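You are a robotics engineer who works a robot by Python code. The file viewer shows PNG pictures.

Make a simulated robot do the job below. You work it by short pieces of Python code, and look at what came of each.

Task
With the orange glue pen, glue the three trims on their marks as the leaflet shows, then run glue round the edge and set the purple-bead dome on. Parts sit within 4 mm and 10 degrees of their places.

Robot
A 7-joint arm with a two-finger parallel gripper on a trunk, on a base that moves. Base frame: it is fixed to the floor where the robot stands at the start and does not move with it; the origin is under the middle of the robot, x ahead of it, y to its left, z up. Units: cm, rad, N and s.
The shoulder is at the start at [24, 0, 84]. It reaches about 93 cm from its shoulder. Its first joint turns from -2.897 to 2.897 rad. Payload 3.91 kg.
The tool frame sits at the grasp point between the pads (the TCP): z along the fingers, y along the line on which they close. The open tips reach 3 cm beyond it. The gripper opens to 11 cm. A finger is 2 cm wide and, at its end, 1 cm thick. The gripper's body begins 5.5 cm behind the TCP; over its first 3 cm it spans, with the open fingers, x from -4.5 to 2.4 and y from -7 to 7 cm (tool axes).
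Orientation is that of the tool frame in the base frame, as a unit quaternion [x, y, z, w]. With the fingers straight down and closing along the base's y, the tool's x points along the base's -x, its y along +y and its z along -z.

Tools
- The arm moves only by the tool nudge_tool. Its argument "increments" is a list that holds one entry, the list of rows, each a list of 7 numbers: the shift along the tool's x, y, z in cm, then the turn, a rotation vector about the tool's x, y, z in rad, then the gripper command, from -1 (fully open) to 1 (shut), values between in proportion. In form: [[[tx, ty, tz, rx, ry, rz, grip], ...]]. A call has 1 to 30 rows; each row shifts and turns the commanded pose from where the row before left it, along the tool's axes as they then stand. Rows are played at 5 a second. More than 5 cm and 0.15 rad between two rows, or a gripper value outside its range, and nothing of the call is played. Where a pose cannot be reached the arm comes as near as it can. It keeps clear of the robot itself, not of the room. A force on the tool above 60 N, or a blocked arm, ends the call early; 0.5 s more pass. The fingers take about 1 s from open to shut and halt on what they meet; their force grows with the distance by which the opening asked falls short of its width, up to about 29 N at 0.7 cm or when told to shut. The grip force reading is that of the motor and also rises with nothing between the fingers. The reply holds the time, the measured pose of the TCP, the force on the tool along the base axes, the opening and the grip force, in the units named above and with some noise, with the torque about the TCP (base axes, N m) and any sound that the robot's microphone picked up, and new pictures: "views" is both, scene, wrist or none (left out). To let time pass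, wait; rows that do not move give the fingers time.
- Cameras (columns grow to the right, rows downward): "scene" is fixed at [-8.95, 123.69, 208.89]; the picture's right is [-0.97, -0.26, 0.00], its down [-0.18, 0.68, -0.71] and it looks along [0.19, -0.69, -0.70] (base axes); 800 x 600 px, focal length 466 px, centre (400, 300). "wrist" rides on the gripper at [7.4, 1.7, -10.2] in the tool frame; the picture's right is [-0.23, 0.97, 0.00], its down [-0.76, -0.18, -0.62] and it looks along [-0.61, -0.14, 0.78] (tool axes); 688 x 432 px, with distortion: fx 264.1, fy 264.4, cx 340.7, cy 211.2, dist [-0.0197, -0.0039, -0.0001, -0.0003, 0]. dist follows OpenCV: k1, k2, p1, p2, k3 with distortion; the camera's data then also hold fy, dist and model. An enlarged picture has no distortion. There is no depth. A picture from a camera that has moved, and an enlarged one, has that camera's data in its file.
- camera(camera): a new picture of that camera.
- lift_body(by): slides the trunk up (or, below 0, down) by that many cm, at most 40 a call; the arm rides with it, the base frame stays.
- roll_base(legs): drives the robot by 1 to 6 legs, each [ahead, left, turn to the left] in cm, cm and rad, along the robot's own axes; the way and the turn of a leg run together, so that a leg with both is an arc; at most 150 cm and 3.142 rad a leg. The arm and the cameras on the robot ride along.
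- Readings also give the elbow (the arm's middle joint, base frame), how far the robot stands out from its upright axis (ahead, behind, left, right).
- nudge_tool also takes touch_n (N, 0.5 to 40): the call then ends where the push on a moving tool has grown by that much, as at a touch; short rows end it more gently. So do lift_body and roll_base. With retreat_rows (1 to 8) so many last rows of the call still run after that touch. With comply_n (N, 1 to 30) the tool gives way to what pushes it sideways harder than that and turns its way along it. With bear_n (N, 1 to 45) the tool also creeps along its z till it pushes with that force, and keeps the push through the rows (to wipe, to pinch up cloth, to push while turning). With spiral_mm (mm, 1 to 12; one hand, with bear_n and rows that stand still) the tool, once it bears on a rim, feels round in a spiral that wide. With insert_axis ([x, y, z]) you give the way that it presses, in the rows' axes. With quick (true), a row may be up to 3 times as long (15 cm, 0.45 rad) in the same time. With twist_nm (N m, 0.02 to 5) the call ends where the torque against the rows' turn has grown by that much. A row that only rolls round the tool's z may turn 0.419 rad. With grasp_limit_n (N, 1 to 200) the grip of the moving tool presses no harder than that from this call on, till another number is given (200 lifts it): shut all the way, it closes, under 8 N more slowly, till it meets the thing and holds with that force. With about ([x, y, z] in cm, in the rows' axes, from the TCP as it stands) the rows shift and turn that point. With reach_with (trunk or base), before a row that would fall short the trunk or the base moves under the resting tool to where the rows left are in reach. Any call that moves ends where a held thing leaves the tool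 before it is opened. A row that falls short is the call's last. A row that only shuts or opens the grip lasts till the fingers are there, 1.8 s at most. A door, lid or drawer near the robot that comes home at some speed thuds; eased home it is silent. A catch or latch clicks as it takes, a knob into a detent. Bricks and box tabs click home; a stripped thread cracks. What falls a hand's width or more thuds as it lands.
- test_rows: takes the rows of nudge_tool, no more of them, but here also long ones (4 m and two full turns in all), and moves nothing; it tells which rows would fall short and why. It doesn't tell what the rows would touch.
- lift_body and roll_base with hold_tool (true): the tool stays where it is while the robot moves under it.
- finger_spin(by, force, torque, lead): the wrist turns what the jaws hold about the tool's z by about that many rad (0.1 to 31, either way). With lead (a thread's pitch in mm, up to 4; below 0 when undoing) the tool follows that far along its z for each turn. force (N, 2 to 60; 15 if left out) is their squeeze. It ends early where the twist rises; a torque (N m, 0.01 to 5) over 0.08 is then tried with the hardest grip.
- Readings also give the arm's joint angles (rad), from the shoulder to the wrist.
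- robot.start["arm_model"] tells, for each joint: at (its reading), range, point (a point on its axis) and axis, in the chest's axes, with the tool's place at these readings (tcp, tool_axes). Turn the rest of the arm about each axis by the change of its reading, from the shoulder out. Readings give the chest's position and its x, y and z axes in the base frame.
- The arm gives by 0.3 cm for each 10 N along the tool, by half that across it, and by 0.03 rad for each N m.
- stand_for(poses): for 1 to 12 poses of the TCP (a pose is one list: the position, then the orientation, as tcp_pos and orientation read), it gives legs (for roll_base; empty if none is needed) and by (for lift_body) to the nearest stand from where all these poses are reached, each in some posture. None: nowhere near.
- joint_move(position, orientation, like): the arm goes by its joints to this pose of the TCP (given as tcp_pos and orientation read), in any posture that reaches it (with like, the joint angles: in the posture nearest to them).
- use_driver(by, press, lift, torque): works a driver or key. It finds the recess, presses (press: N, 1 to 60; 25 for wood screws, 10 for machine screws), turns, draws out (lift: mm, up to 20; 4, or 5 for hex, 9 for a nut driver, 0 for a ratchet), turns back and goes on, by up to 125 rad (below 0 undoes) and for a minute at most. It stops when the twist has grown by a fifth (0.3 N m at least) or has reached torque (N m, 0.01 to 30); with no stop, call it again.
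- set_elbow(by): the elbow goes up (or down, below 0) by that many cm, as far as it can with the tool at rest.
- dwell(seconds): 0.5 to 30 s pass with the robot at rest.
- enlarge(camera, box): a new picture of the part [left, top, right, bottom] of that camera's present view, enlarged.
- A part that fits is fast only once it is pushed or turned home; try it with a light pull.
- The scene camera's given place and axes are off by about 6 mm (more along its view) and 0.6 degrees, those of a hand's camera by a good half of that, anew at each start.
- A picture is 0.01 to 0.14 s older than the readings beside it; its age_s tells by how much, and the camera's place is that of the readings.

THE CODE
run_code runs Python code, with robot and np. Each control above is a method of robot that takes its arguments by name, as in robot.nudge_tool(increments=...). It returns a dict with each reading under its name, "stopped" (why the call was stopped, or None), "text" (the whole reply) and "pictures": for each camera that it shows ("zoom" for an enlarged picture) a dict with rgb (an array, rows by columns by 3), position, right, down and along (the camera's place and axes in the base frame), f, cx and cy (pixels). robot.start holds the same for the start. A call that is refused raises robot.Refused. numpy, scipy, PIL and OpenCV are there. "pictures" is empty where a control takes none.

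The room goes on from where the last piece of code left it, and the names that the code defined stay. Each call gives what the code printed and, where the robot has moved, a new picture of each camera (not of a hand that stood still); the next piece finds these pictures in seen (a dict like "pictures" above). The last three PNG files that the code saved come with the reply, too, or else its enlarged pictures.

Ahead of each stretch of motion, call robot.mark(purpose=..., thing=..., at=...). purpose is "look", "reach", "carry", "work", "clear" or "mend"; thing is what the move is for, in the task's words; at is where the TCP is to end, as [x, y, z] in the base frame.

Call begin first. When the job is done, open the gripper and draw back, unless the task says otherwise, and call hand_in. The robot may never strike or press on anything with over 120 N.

Request:
begin()

```text
The code runs in /workdir/runs/start0.
time_s: 0.0
tcp_pos: [66.21, 6.48, 102.18]
orientation: [0.0, 1.0, 0.002, 0.0]
force: [0.5, -0.7, -0.3]
moment: [-0.01, 0.01, 0.0]
finger_gap: 11.0
finger_force: 0.2
joint angles: [0.796, 2.161, -1.087, 1.492, -0.953, 2.011, -2.152]
elbow: [46.45, -18.73, 105.34]
trunk travel left (down, up): [-35.5, 32.8]
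robot x, y, heading: [0.02, 0.1, -0.002]
stands out: [71.3, 34.0, 34.0, 34.0]
chest position: [13.99, 0.01, 84.07]
chest axes: [[1.0, 0.0, 0.0], [0.0, 1.0, 0.0], [0.0, 0.0, 1.0]]
at 0 s; pictures: scene, wrist
```

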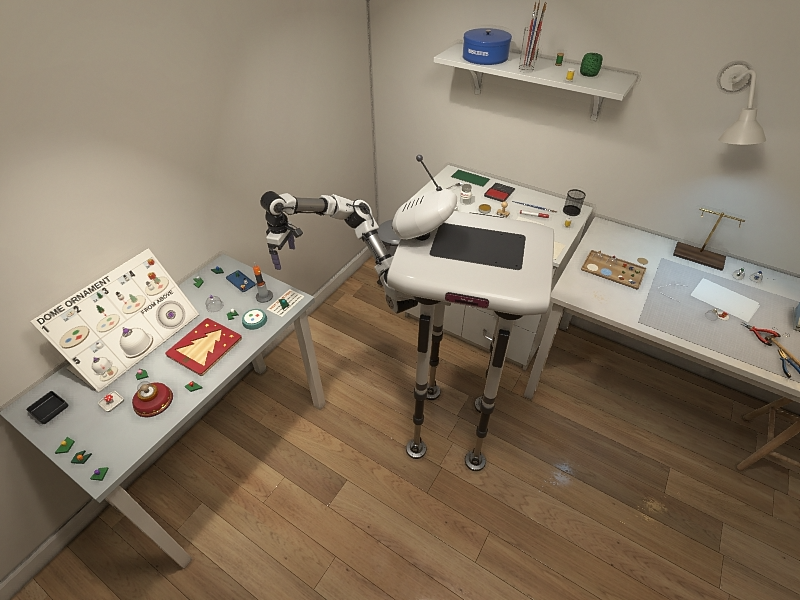

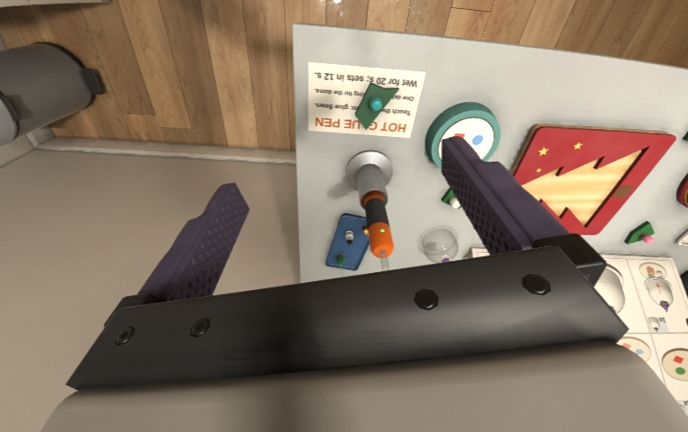

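```python
from PIL import Image
import json
print(robot.start.keys())
print(robot.start['arm_model'])
for k,p in robot.start['pictures'].items():
    print(k,{a:b for a,b in p.items() if a!='rgb'})
r=robot.enlarge(camera='scene',box=[20,240,220,400]); Image.fromarray(r['pictures']['zoom']['rgb']).save('a.png')
print(r['text'])
r=robot.enlarge(camera='scene',box=[180,240,320,345]); Image.fromarray(r['pictures']['zoom']['rgb']).save('b.png')
r=robot.enlarge(camera='wrist',box=[290,40,520,290]); Image.fromarray(r['pictures']['zoom']['rgb']).save('c.png')
```

```text
dict_keys(['stopped', 'text', 'time_s', 'tcp_pos', 'orientation', 'force', 'moment', 'finger_gap', 'finger_force', 'joint angles', 'elbow', 'trunk travel left (down, up)', 'robot x, y, heading', 'stands out', 'chest position', 'chest axes', 'pictures', 'arm_model'])
{'at': [0.79604, 2.16002, -1.08664, 1.49243, -0.95243, 2.00992, -2.15182], 'range': [[-2.86234, 2.86234], [-1.15192, 2.16421], [-2.56563, 2.56563], [0.03491, 2.56563], [-2.86234, 2.86234], [-2.00713, 2.00713], [-3.00197, 3.00197]], 'point': [[10.0, 0.0, 10.0], [10.0, 0.0, 0.0], [16.28, -6.42, 6.0], [32.53, -18.55, 21.37], [40.16, -12.16, 28.16], [52.29, 6.32, 38.67], [52.31, 6.34, 31.67]], 'axis': [[0.0, 0.0, -1.0], [-0.7146, -0.6995, 0.0], [0.5816, -0.5941, 0.5557], [-0.6767, 0.0259, 0.7358], [0.4957, 0.755, 0.4292], [-0.8359, 0.5488, -0.0002], [0.0026, 0.0037, -1.0]], 'slides': [False, False, False, False, False, False, False], 'tcp': [52.35, 6.39, 18.17], 'tool_axes': [[-1.0, 0.0, -0.0026], [-0.0001, 1.0, 0.0037], [0.0026, 0.0037, -1.0]]}
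scene {'position': array([ -8.95, 123.69, 208.89]), 'right': array([-0.9655, -0.2603,  0.    ]), 'down': array([-0.1825,  0.6771, -0.7129]), 'along': array([ 0.1856, -0.6883, -0.7013]), 'f': 466.0, 'cx': 400.0, 'cy': 300.0, 'age_s': 0.022}
wrist {'position': array([ 58.89,   7.93, 112.46]), 'right': array([0.2271, 0.9739, 0.0036]), 'down': array([ 0.7595, -0.1793,  0.6253]), 'along': array([ 0.6096, -0.1393, -0.7804]), 'f': 264.1, 'cx': 340.7, 'cy': 211.2, 'fy': 264.4, 'dist': array([-0.0197, -0.0039, -0.0001, -0.0003,  0.    ]), 'model': 'radial', 'age_s': 0.044}
3.75 times; it has an f, cx and cy of its own
at 0 s; pictures: a.png, b.png, c.png
```

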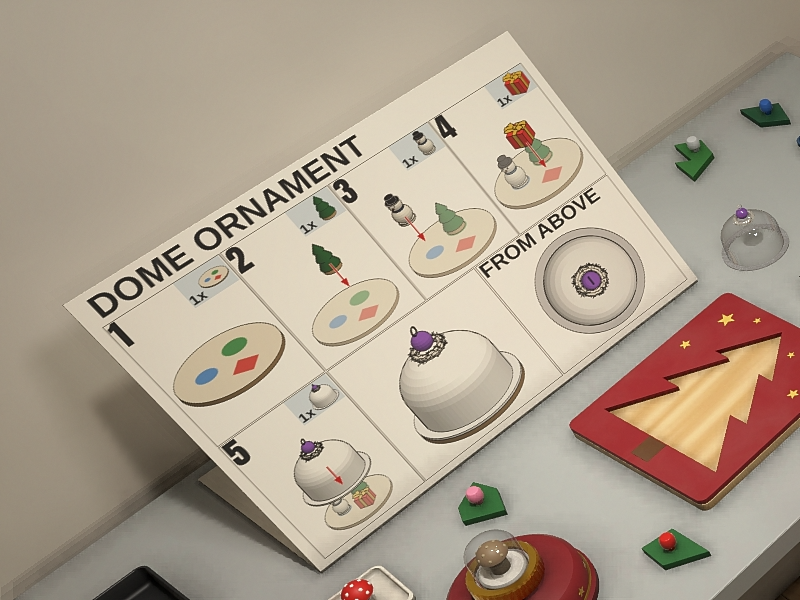

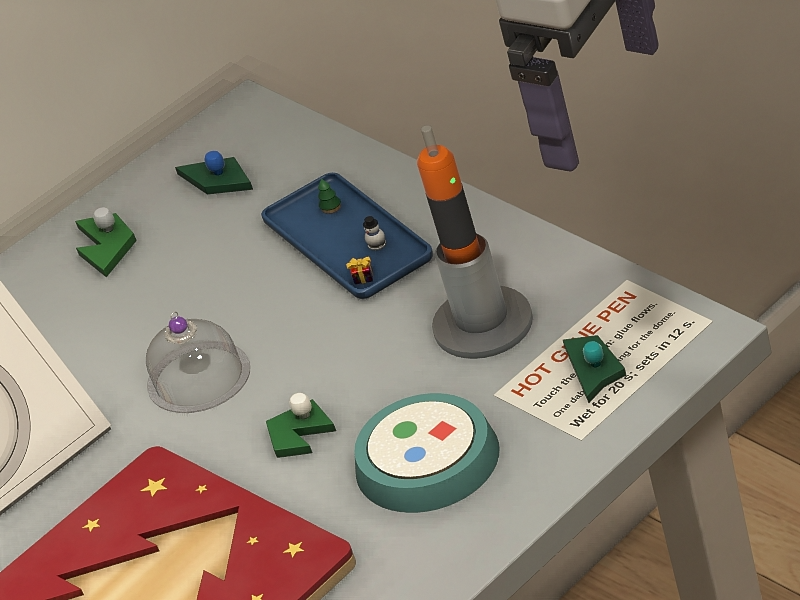

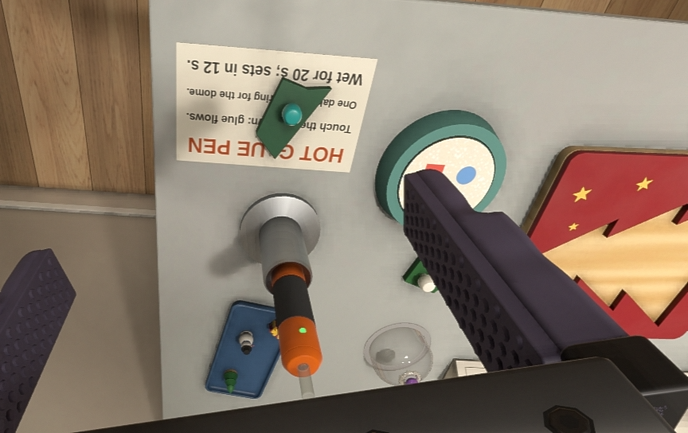

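```python
def zoom(cam,box,name):
    r=robot.enlarge(camera=cam,box=box); p=r['pictures']['zoom']; 
    if name: Image.fromarray(p['rgb']).save(name)
    return p
z1=zoom('wrist',[300,55,430,140],None); Image.fromarray(z1['rgb'][::-1,::-1]).save('a.png')
z2=zoom('scene',[85,245,185,320],'b.png')
z3=zoom('scene',[50,295,150,395],'c.png')
print({a:b for a,b in z1.items() if a!='rgb'},z1['rgb'].shape)
print({a:b for a,b in z2.items() if a!='rgb'},z2['rgb'].shape)
```

```text
{'position': array([ 58.89,   7.93, 112.46]), 'right': array([0.2271, 0.9739, 0.0036]), 'down': array([ 0.7595, -0.1793,  0.6253]), 'along': array([ 0.6096, -0.1393, -0.7804]), 'f': 1324.3, 'cx': 220.4, 'cy': 790.3, 'age_s': 0.044} (433, 688, 3)
{'position': array([ -8.95, 123.69, 208.89]), 'right': array([-0.9655, -0.2603,  0.    ]), 'down': array([-0.1825,  0.6771, -0.7129]), 'along': array([ 0.1856, -0.6883, -0.7013]), 'f': 3728.2, 'cx': 2520.0, 'cy': 440.0, 'age_s': 0.022} (600, 800, 3)
at 0 s; pictures: a.png, b.png, c.png
```

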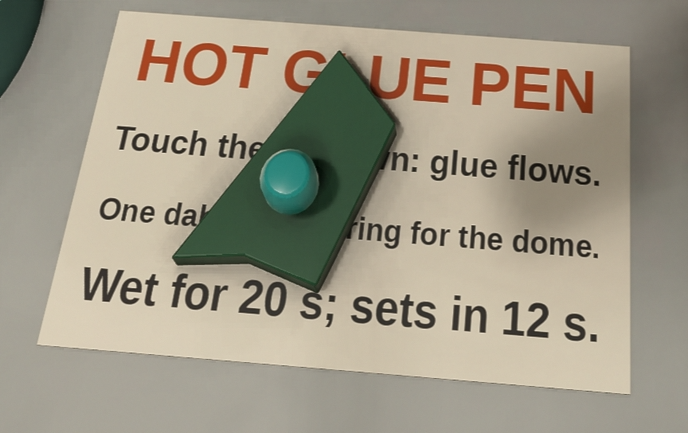

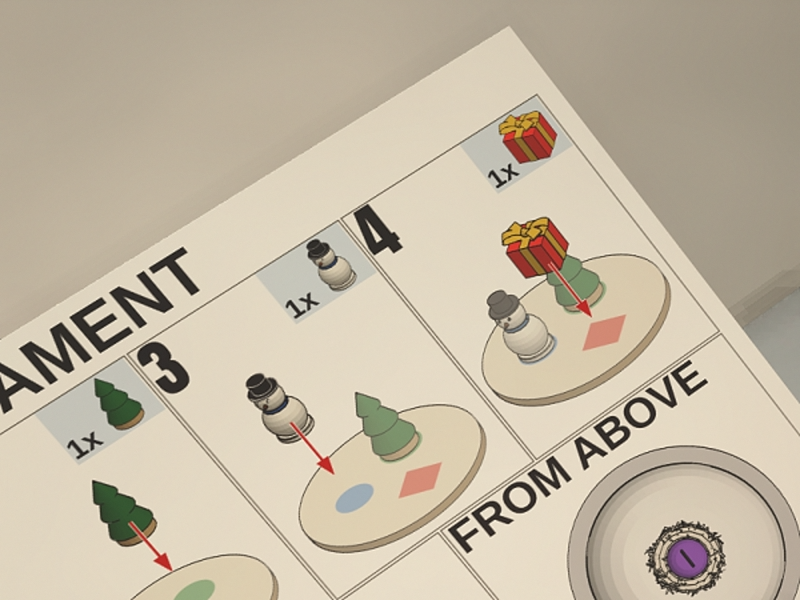

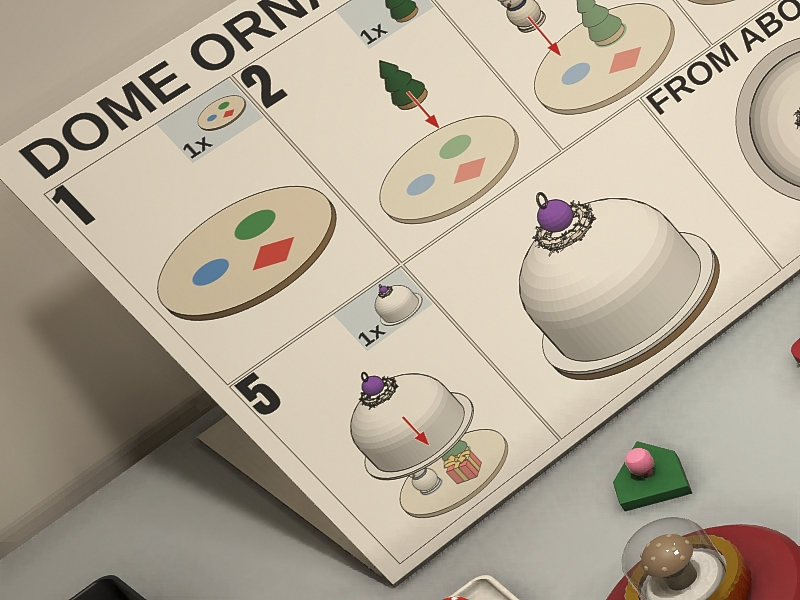

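```python
S1=zoom('scene',[220,262,268,298],'a.png')
S2=zoom('scene',[232,300,280,336],'b.png')
S3=zoom('scene',[234,256,302,307],'c.png')
```

```text
at 0 s; pictures: a.png, b.png, c.png
```

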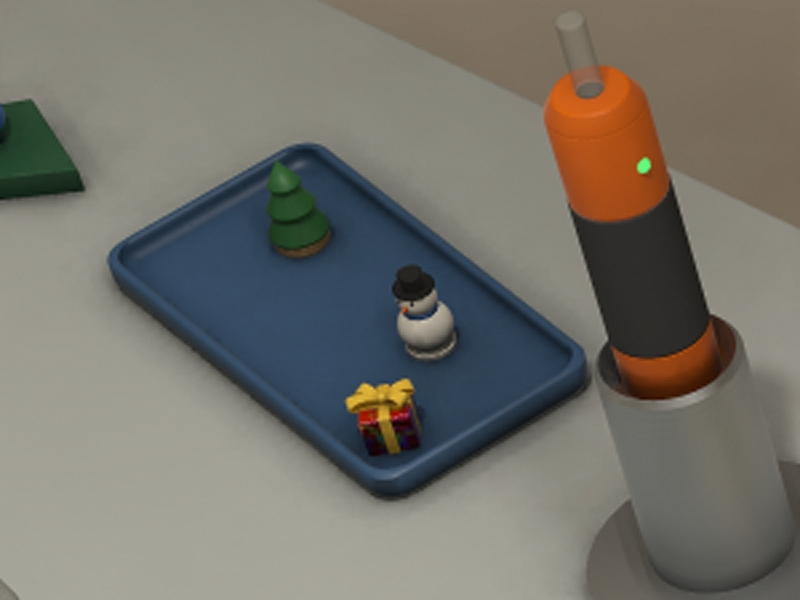

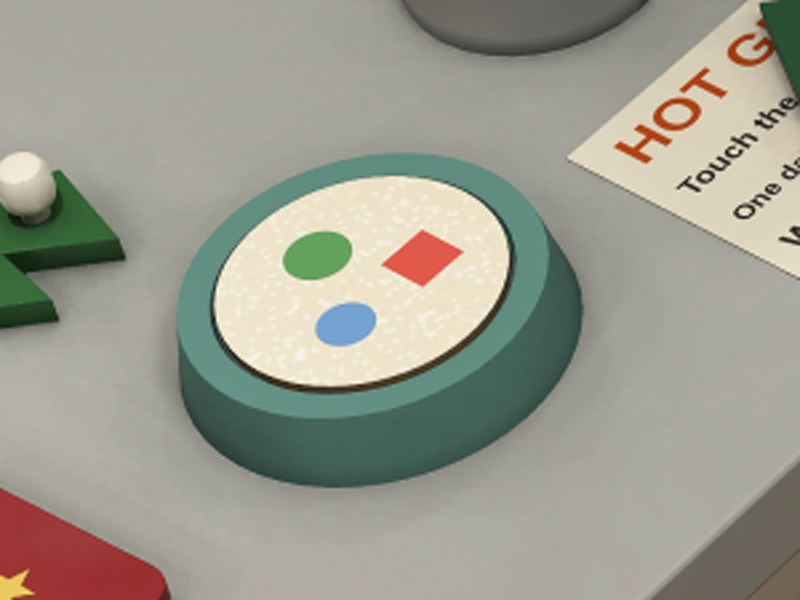

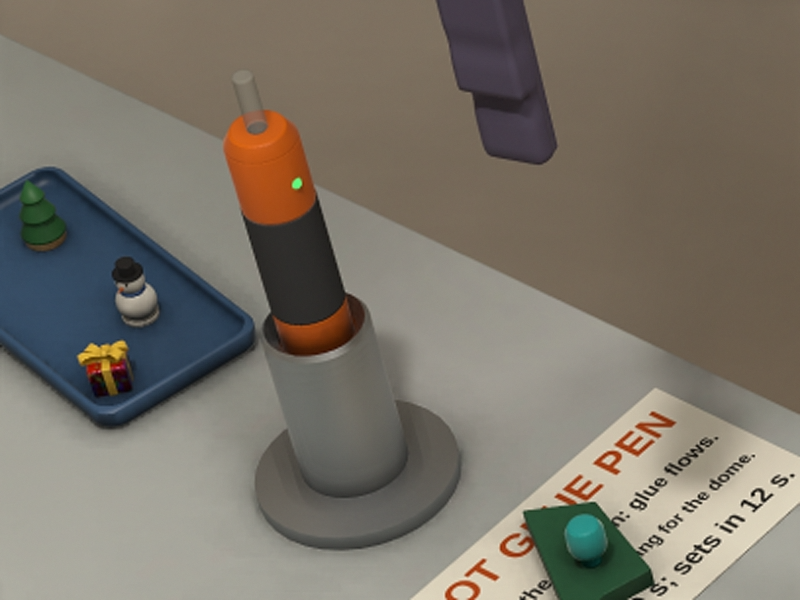

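```python
W1=zoom('wrist',[310,200,430,275],'a.png')
W2=zoom('wrist',[410,95,530,170],'b.png')
W3=zoom('wrist',[300,140,500,275],'c.png')
```

```text
at 0 s; pictures: a.png, b.png, c.png
```

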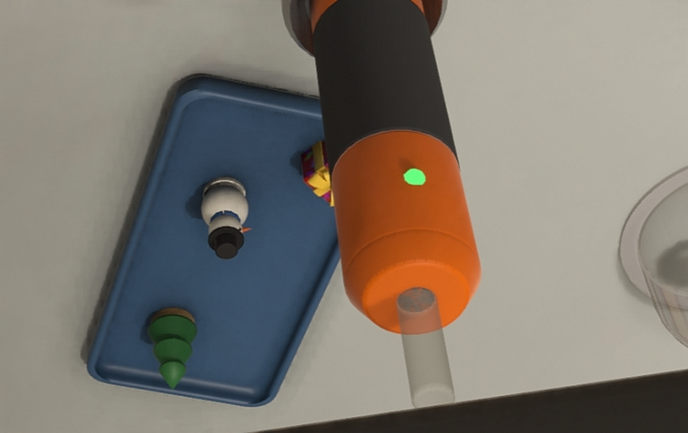

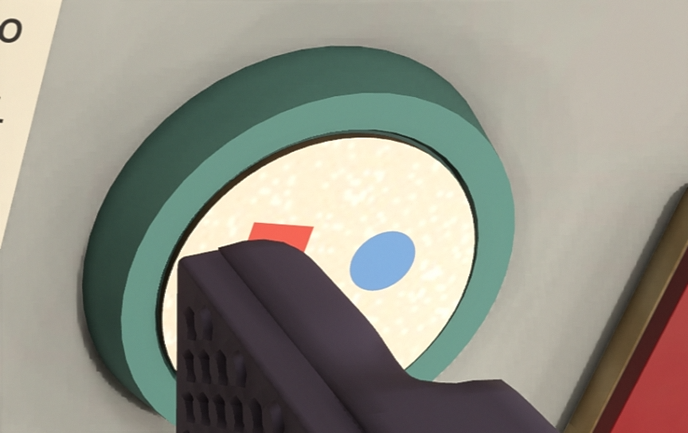

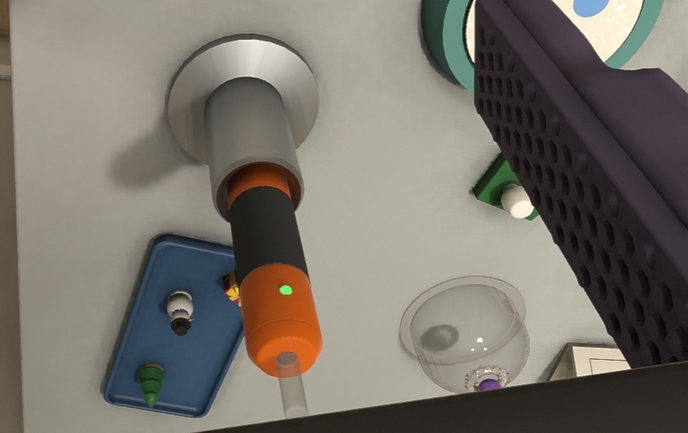

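```python
import cv2
from scipy.spatial.transform import Rotation as Rot
def ray(p,uv):
    u,v=uv
    if 'dist' in p and p.get('dist') is not None:
        K=np.array([[p['f'],0,p['cx']],[0,p.get('fy',p['f']),p['cy']],[0,0,1]])
        x,y=cv2.undistortPoints(np.array([[[u,v]]],float),K,np.array(p['dist']))[0,0]
    else:
        x,y=(u-p['cx'])/p['f'],(v-p['cy'])/p['f']
    d=p['along']+x*p['right']+y*p['down']
    return np.array(p['position'],float),d/np.linalg.norm(d)
def tri(*obs):
    A=np.zeros((3,3));b=np.zeros(3);R=[ray(p,uv) for p,uv in obs]
    for o,d in R:
        M=np.eye(3)-np.outer(d,d);A+=M;b+=M@o
    X=np.linalg.solve(A,b)
    return X,[float(np.linalg.norm((np.eye(3)-np.outer(d,d))@(X-o))) for o,d in R]
def onz(p,uv,z):
    o,d=ray(p,uv);return o+d*(z-o[2])/d[2]
def proj(p,X):
    d=np.array(X,float)-p['position'];c=np.stack([d@p['right'],d@p['down'],d@p['along']],-1)
    x,y=c[...,0]/c[...,2],c[...,1]/c[...,2]
    if p.get('dist') is not None:
        k1,k2,p1,p2,k3=p['dist'];r2=x*x+y*y;g=1+k1*r2+k2*r2*r2
        x,y=x*g+2*p1*x*y+p2*(r2+2*x*x),y*g+p1*(r2+2*y*y)+2*p2*x*y
    return np.stack([p['cx']+p['f']*x,p['cy']+p.get('fy',p['f'])*y],-1)
np.set_printoptions(precision=2,suppress=True)
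for n,a,b in [('blue',(S2,(345.5,324)),(W2,(382.5,260.5))),('hat',(S1,(410,275)),(W1,(227,249))),('tree',(S1,(278,161)),(W1,(172,388))),('led',(S1,(644,165)),(W1,(414,176))),('stick',(S1,(570,20)),(W1,(433,395))),('stickbase',(S1,(589,90)),(W1,(416,299))),
  ('cardTL',(S2,(567,158)),(z1,(687-120,432-11))),('cardTR',(S3,(657,388)),(z1,(687-630,432-46))),('nose',(S1,(402,313)),(W1,(251,229)))]:
    print(n,*tri(a,b))
```

```text
blue [76.33 22.03 80.31] [0.22459522705462812, 0.22459522705462473]
hat [90.15  2.32 81.  ] [0.30418205102202217, 0.3041820510220309]
tree [95.38 -0.52 81.4 ] [0.3567183719749906, 0.3567183719749703]
led [77.96  8.   92.18] [0.2149519091450176, 0.21495190914499407]
stick [79.06  7.69 96.23] [0.23422410499887897, 0.2342241049988687]
stickbase [79.13  7.67 94.03] [0.23794229615981713, 0.23794229615977705]
cardTL [75.15 13.85 78.1 ] [0.18852556198401063, 0.18852556198399664]
cardTR [71.24  0.6  77.81] [0.112911551190035, 0.1129115511900535]
nose [90.16  3.06 80.33] [0.30856732244829366, 0.3085673224483038]
at 0 s; pictures: none, as the robot has not moved
```

```python
S4=zoom('scene',[230,185,350,275],'a.png')
S5=zoom('scene',[194,286,242,322],'b.png')
S6=zoom('scene',[170,235,330,355],None)
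def ortho(p,z,x0,x1,y0,y1,s=20,grid=5):
    # picture: up = +x, left = +y
    xs=np.arange(x1,x0,-1/s); ys=np.arange(y1,y0,-1/s)
    X,Y=np.meshgrid(xs,ys,indexing='ij')
    uv=proj(p,np.stack([X,Y,np.full_like(X,z)],-1)).astype(np.float32)
    im=cv2.remap(p['rgb'],uv[...,0],uv[...,1],cv2.INTER_CUBIC).copy()
    if grid:
        for x in np.arange(np.ceil(x0/grid)*grid,x1,grid):
            r=int(round((x1-x)*s)); cv2.line(im,(0,r),(im.shape[1],r),(255,255,0),1); cv2.putText(im,'%g'%x,(2,r-2),0,0.4,(255,0,0),1)
        for y in np.arange(np.ceil(y0/grid)*grid,y1,grid):
            c=int(round((y1-y)*s)); cv2.line(im,(c,0),(c,im.shape[0]),(255,255,0),1); cv2.putText(im,'%g'%y,(c+2,12),0,0.4,(255,0,0),1)
    return im
Image.fromarray(ortho(S6,78,60,110,-10,45,s=16)).save('c.png')
```

```text
at 0 s; pictures: a.png, b.png, c.png
```

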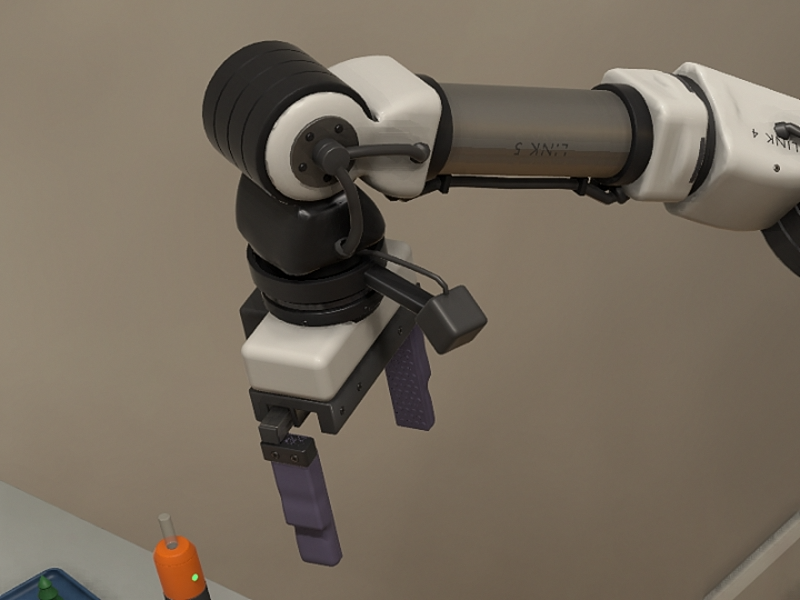

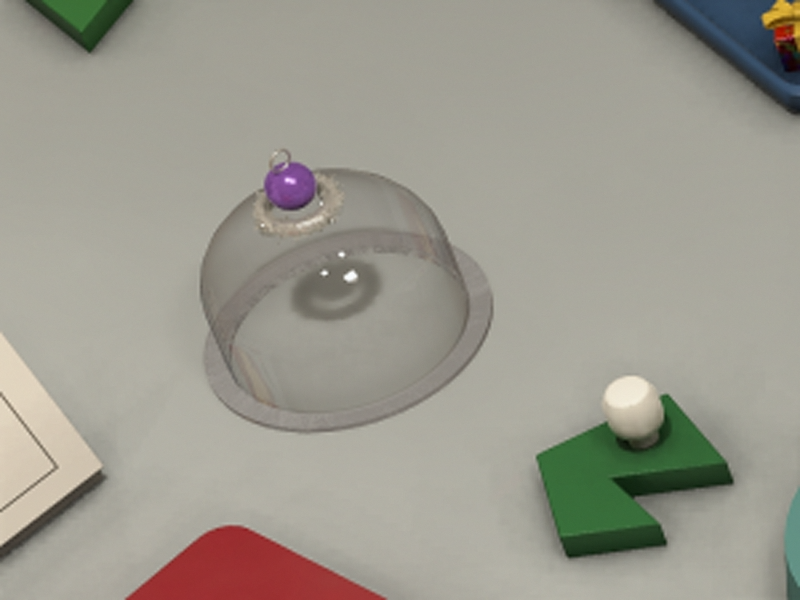

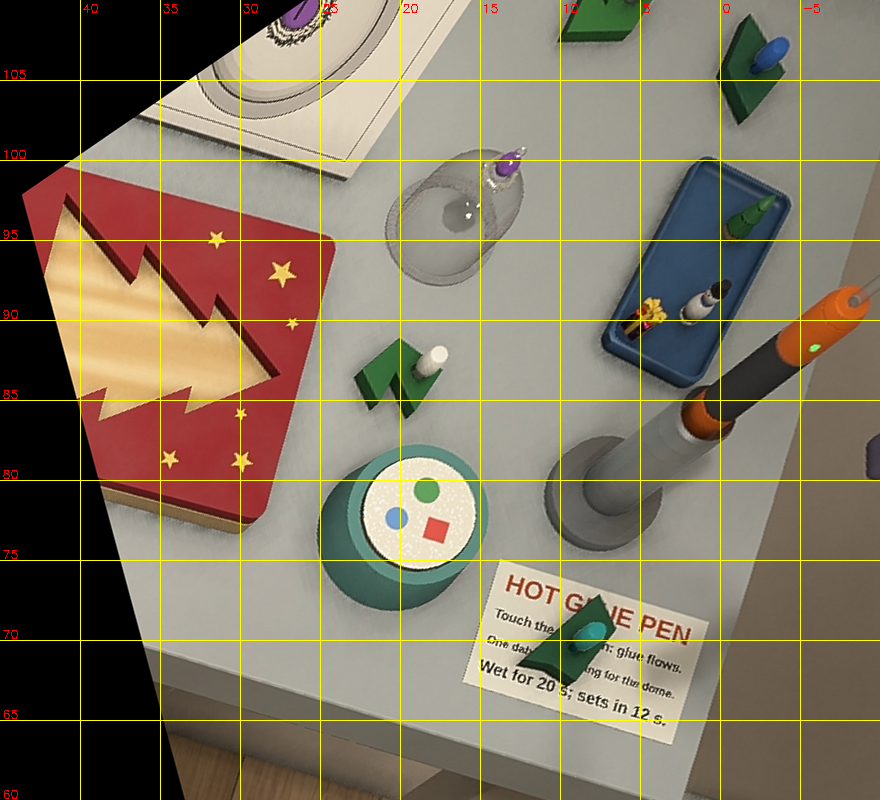

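```python
Image.fromarray(ortho(S2,80.3,71,82,15,26,s=60,grid=1)).save('a.png')
Image.fromarray(ortho(S1,78.3,85,100,-6,9,s=50,grid=1)).save('b.png')
L=zoom('scene',[108,272,148,302],'c.png')
def quat(yaw):  # yaw of the hand about base z, 0 = start orientation
    return (Rot.from_euler('z',yaw,degrees=True)*Rot.from_quat([0,1,0,0])).as_quat()
poses=[[79,7.5,91.5,*quat(0)],[79,7.5,101,*quat(0)],[95.4,-0.8,81.6,*quat(0)],[95.5,17.4,82,*quat(0)],[76.6,20.5,83.5,*quat(0)],[95.5,17.4,95,*quat(0)]]
print(robot.stand_for(poses=[[float(x) for x in p] for p in poses])['text'])
for i in range(4):
    r=robot.camera(camera='wrist');p=r['pictures']['wrist'];print(p['position'],p['right']*100,p['age_s'],r.get('tcp_pos'),r.get('orientation'))
print(r['text'])
```

```text
legs: [[22.5, 0.0, 0.0]]
by: 10.0
[ 58.89   7.93 112.46] [22.71 97.39  0.36] 0.044 None None
[ 58.89   7.93 112.46] [22.71 97.39  0.36] 0.044 None None
[ 58.89   7.93 112.46] [22.71 97.39  0.36] 0.044 None None
[ 58.89   7.93 112.46] [22.71 97.39  0.36] 0.044 None None
taken
at 0 s; pictures: scene, wrist, a.png, b.png, c.png
```

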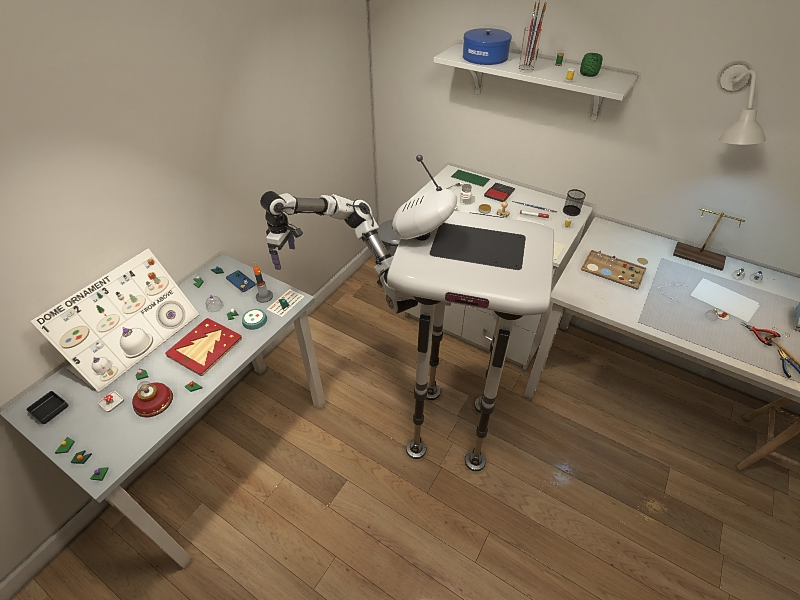

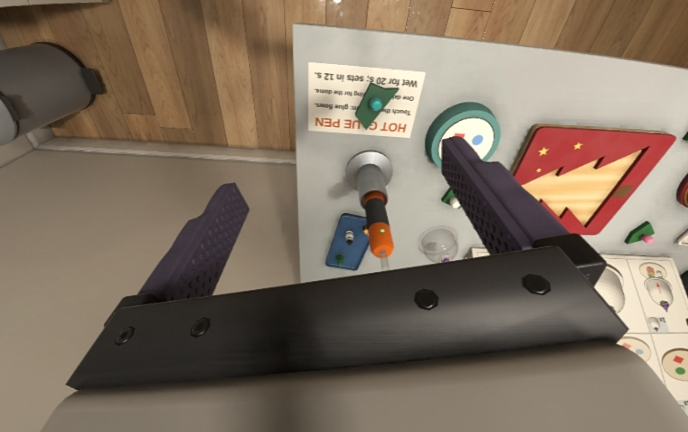

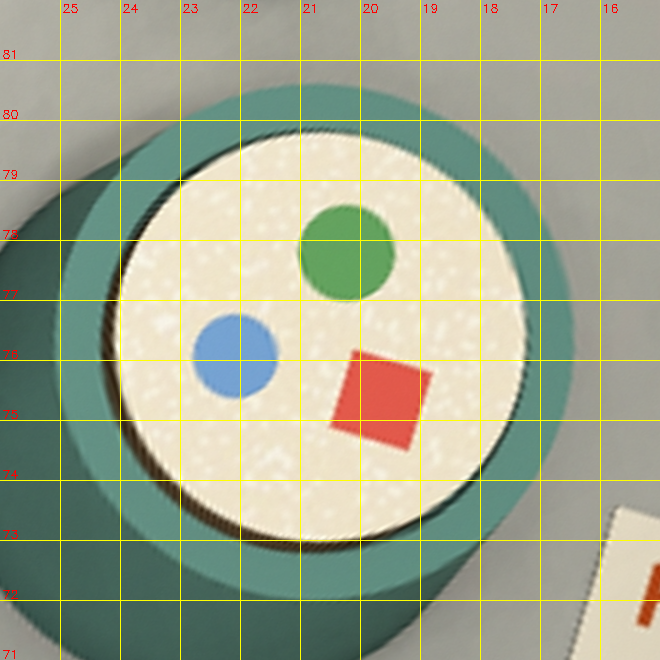

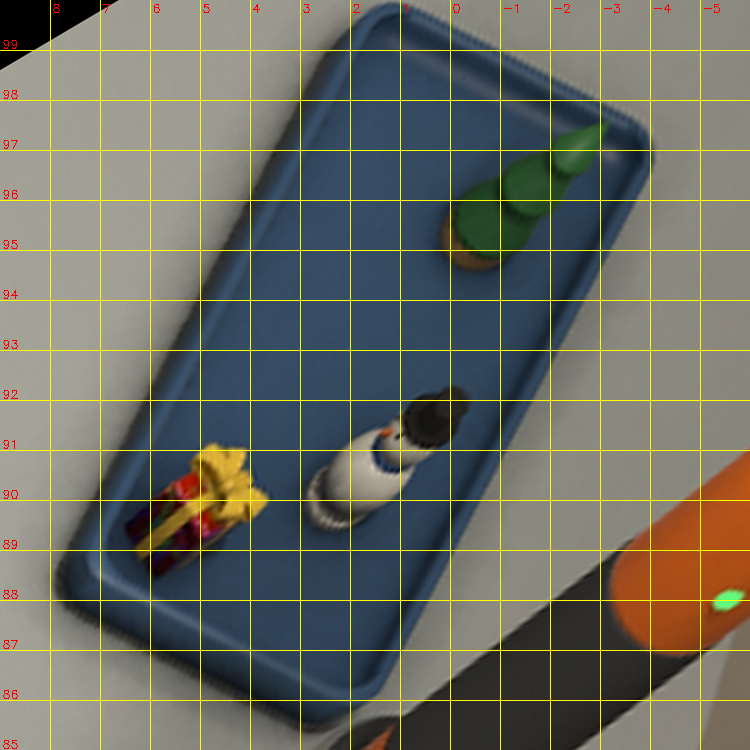

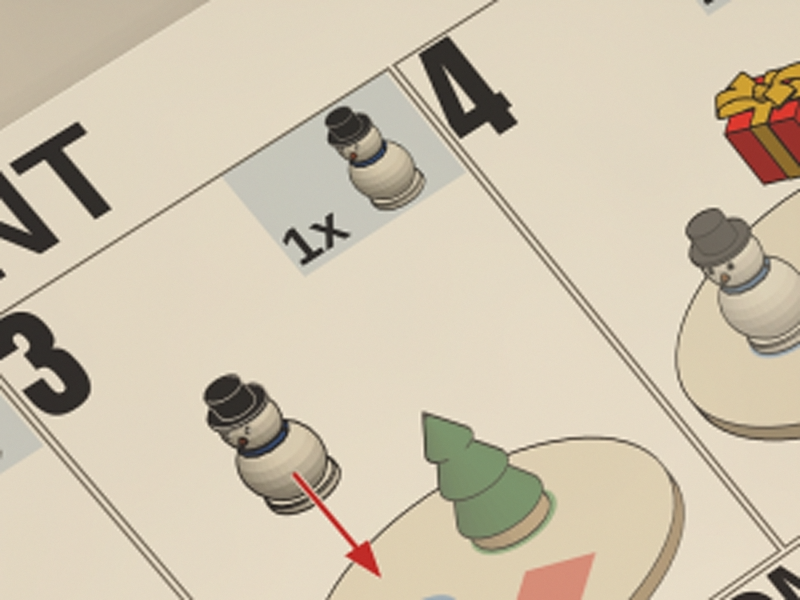

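```python
A0=zoom('scene',[20,240,220,400],None)
# leaflet corners (in A0) : TL,TR,BR,BL
cs=np.array([[63,305],[508,31],[697,281],[320,570]],float)
P=[onz(A0,c,78.1) for c in cs[2:]]; print(P, np.linalg.norm(P[0]-P[1]))
# full-view pixel coordinates
def tofull(p,uv): return np.array([(uv[0]-p['cx'])/p['f']*466+400,(uv[1]-p['cy'])/p['f']*466+300])
def fromfull(p,uv): return np.array([(uv[0]-400)/466*p['f']+p['cx'],(uv[1]-300)/466*p['f']+p['cy']])
cf=np.array([tofull(A0,c) for c in cs])
# aspect from the camera model
H=cv2.getPerspectiveTransform(np.float32([[0,0],[1,0],[1,1],[0,1]]),np.float32((cf-[400,300])/466))
asp=np.linalg.norm(H[:,0])/np.linalg.norm(H[:,1]); print('aspect',asp, H[:,0]@H[:,1]/np.linalg.norm(H[:,0])/np.linalg.norm(H[:,1]))
Lz=zoom('scene',[85,245,185,320],None)
Wd=2400;Hh=int(Wd/asp)
M=cv2.getPerspectiveTransform(np.float32([fromfull(Lz,c) for c in cf]),np.float32([[0,0],[Wd,0],[Wd,Hh],[0,Hh]]))
fl=cv2.warpPerspective(Lz['rgb'],M,(Wd,Hh),flags=cv2.INTER_CUBIC)
Image.fromarray(fl[180:950,1180:2380]).save('a.png')
Lz2=zoom('scene',[50,300,150,395],None)
M=cv2.getPerspectiveTransform(np.float32([fromfull(Lz2,c) for c in cf]),np.float32([[0,0],[Wd,0],[Wd,Hh],[0,Hh]]))
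fl2=cv2.warpPerspective(Lz2['rgb'],M,(Wd,Hh),flags=cv2.INTER_CUBIC)
Image.fromarray(fl2[200:,0:1500]).resize((1000,int((Hh-200)/1.5))).save('b.png')
```

```text
[array([98.65, 23.55, 78.1 ]), array([111.25,  63.68,  78.1 ])] 42.06554811317333
aspect 1.3787185775387216 0.002902928196995952
at 0 s; pictures: a.png, b.png
```

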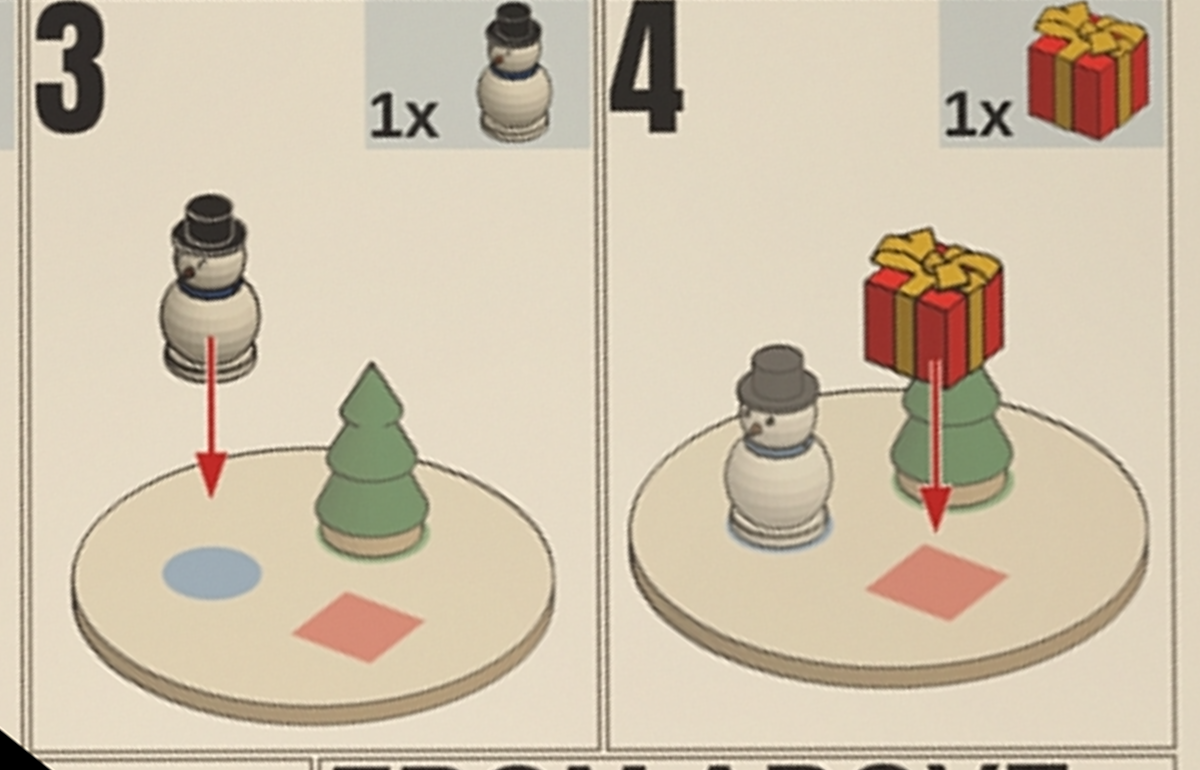

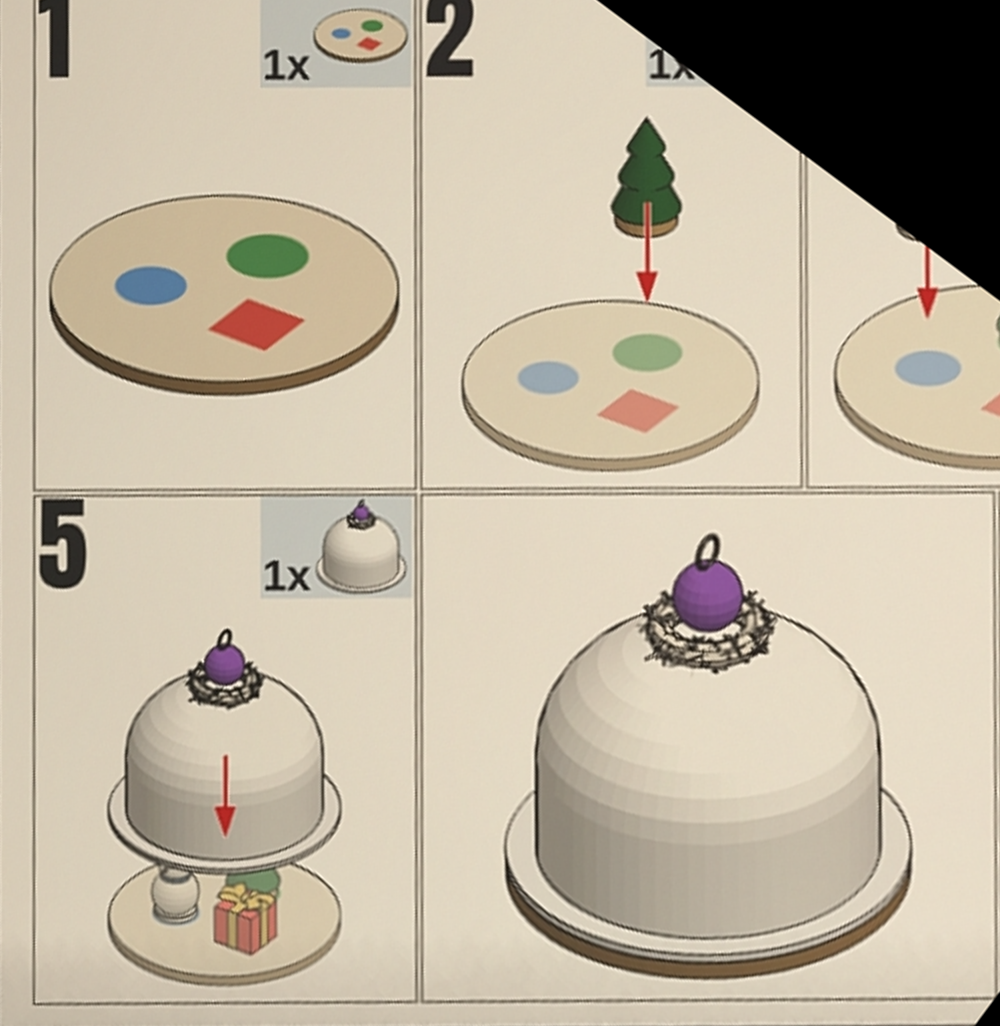

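```python
VIEWS={}
ROI={'base':([76.4,20.7,80.3],5.5),'card':([69.5,8.3,78],9),'tray':([92.5,2,79],8),'dome':([95.5,17.4,80.5],6),'stars':([91.5,29,79.2],6),'stars2':([82,32,79.2],5),'pen':([79,7.6,93],5)}
def zoom_at(cam,full,X,rad):
    c=proj(full,X); d=(np.array(X)-full['position'])@full['along']
    if d<2: return None
    Hh,Ww=full['rgb'].shape[:2]
    if not(0<c[0]<Ww and 0<c[1]<Hh): return None
    hh=max(rad*full['f']/d,Hh/12); hw=hh*Ww/Hh
    hh=min(hh,Hh/2-1);hw=min(hw,Ww/2-1)
    cx=np.clip(c[0],hw,Ww-hw);cy=np.clip(c[1],hh,Hh-hh)
    return robot.enlarge(camera=cam,box=[int(round(cx-hw)),int(round(cy-hh)),int(round(cx+hw)),int(round(cy+hh))])['pictures']['zoom']
def snap(name,r,keys=None,cam='wrist',extra={}):
    full=robot.camera(camera=cam)['pictures'][cam]
    v={'full':full,'r':{k:x for k,x in r.items() if k not in('pictures','text')}}
    R=dict(ROI);R.update(extra)
    for k in (keys if keys is not None else R):
        z=zoom_at(cam,full,*R[k])
        if z is not None: v[k]=z
    VIEWS[name]=v; return v
def show(r):
    print('t',r['time_s'],'tcp',r['tcp_pos'],'q',r['orientation'],'F',r['force'],'gap',r['finger_gap'],r['finger_force'],'stopped',r['stopped'])
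    print('   joints',r['joint angles'],'elbow',r['elbow'],'chest',r['chest position'])
snap('w0',robot.start); snap('s0',robot.start,cam='scene')
robot.mark(purpose='reach',thing='orange glue pen',at=[79,7.6,91.5])
r=robot.lift_body(by=24,hold_tool=True); show(r)
snap('w0b',r)
r=robot.roll_base(legs=[[13,1,0]]); show(r); print(r['text'])
v=snap('w1',r); print(v.keys())
for n,k in zip('abc',['base','tray','dome']):
    if k in v: Image.fromarray(v[k]['rgb']).save(n+'.png')
```

```text
t 4.2 tcp [66.45, 6.39, 102.05] q [0.0, 1.0, 0.002, 0.001] F [-0.6, -0.3, 0.7] gap 11.0 0.1 stopped None
   joints [0.899, 1.855, -1.358, 1.988, -1.225, 1.639, -2.009] elbow [48.15, -24.59, 119.04] chest [14.03, 0.0, 108.1]
t 5.7 tcp [79.4, 7.45, 102.11] q [-0.001, 1.0, 0.002, 0.0] F [-0.4, 0.6, 0.2] gap 11.0 0.0 stopped None
   joints [0.899, 1.855, -1.356, 1.988, -1.223, 1.639, -2.009] elbow [61.4, -23.17, 118.81] chest [27.14, 1.08, 108.0]
time_s: 5.7
tcp_pos: [79.4, 7.45, 102.11]
orientation: [-0.001, 1.0, 0.002, 0.0]
force: [-0.4, 0.6, 0.2]
moment: [0.02, 0.04, -0.02]
finger_gap: 11.0
finger_force: 0.0
joint angles: [0.899, 1.855, -1.356, 1.988, -1.223, 1.639, -2.009]
elbow: [61.4, -23.17, 118.81]
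trunk travel left (down, up): [-59.5, 8.8]
robot x, y, heading: [13.22, 1.03, 0.006]
stands out: [71.2, 34.0, 34.0, 34.0]
chest position: [27.14, 1.08, 108.0]
chest axes: [[1.0, 0.0022, -0.0006], [-0.0022, 1.0, 0.0], [0.0006, 0.0, 1.0]]
dict_keys(['full', 'r', 'base', 'tray', 'dome', 'stars', 'stars2', 'pen'])
at 6 s; pictures: scene, wrist, a.png, b.png, c.png
```

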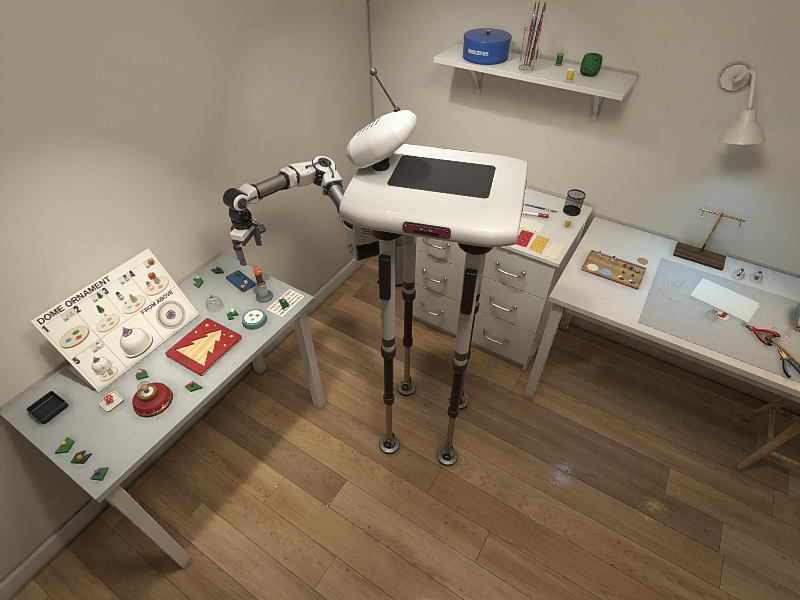

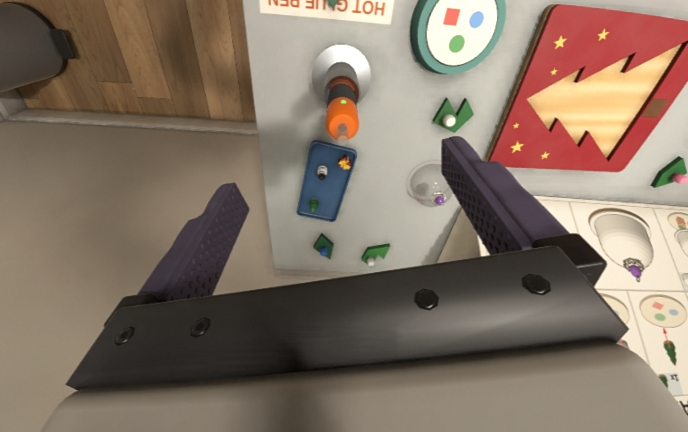

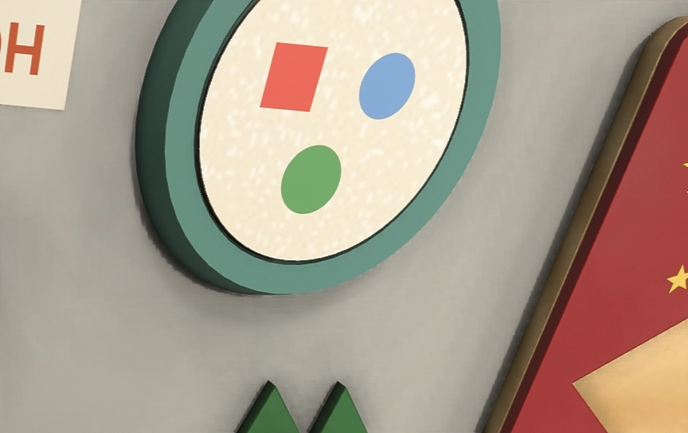

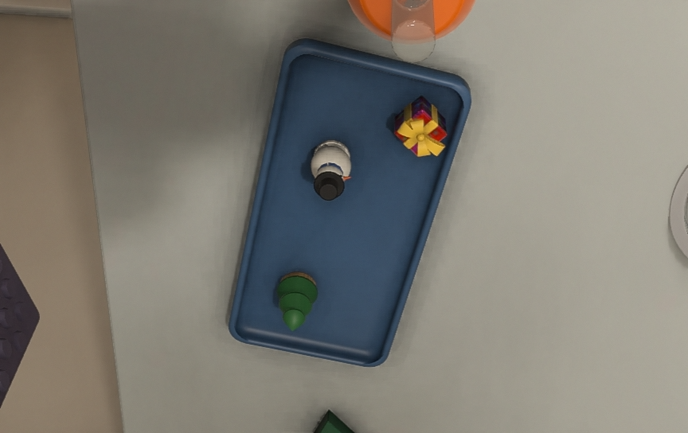

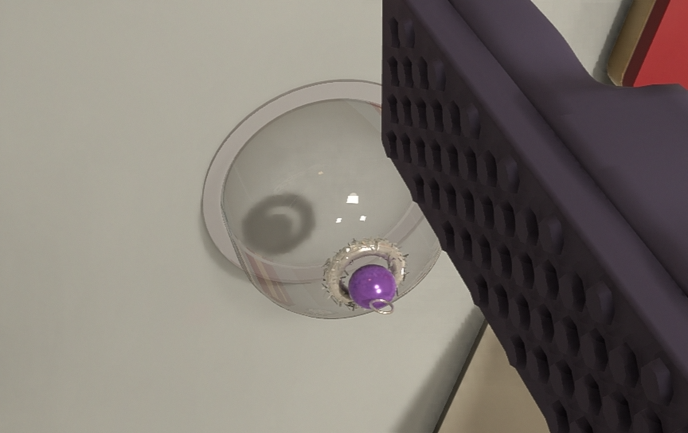

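```python
v=VIEWS['w1']; full=v['full']
v['gift']=zoom_at('wrist',full,[89.3,5.7,79],1); v['tree']=zoom_at('wrist',full,[93,0.5,79],1); v['penz']=zoom_at('wrist',full,[79,7.6,89],4.6)
Image.fromarray(np.vstack([v['gift']['rgb'],v['tree']['rgb']])).save('a.png')
Image.fromarray(v['penz']['rgb']).save('b.png')
Image.fromarray(np.hstack([ortho(VIEWS['s0']['full'] if False else S6,79.2,76,100,20,42,s=25,grid=2),ortho(full,79.2,76,100,20,42,s=25,grid=2)])).save('c.png')
for k in VIEWS: print(k,list(VIEWS[k].keys()))
```

```text
w0 ['full', 'r', 'base', 'card', 'tray', 'dome', 'stars', 'stars2', 'pen']
s0 ['full', 'r', 'base', 'card', 'tray', 'dome', 'stars', 'stars2', 'pen']
w0b ['full', 'r', 'base', 'card', 'tray', 'dome', 'stars', 'stars2', 'pen']
w1 ['full', 'r', 'base', 'tray', 'dome', 'stars', 'stars2', 'pen', 'gift', 'tree', 'penz']
at 6 s; pictures: a.png, b.png, c.png
```

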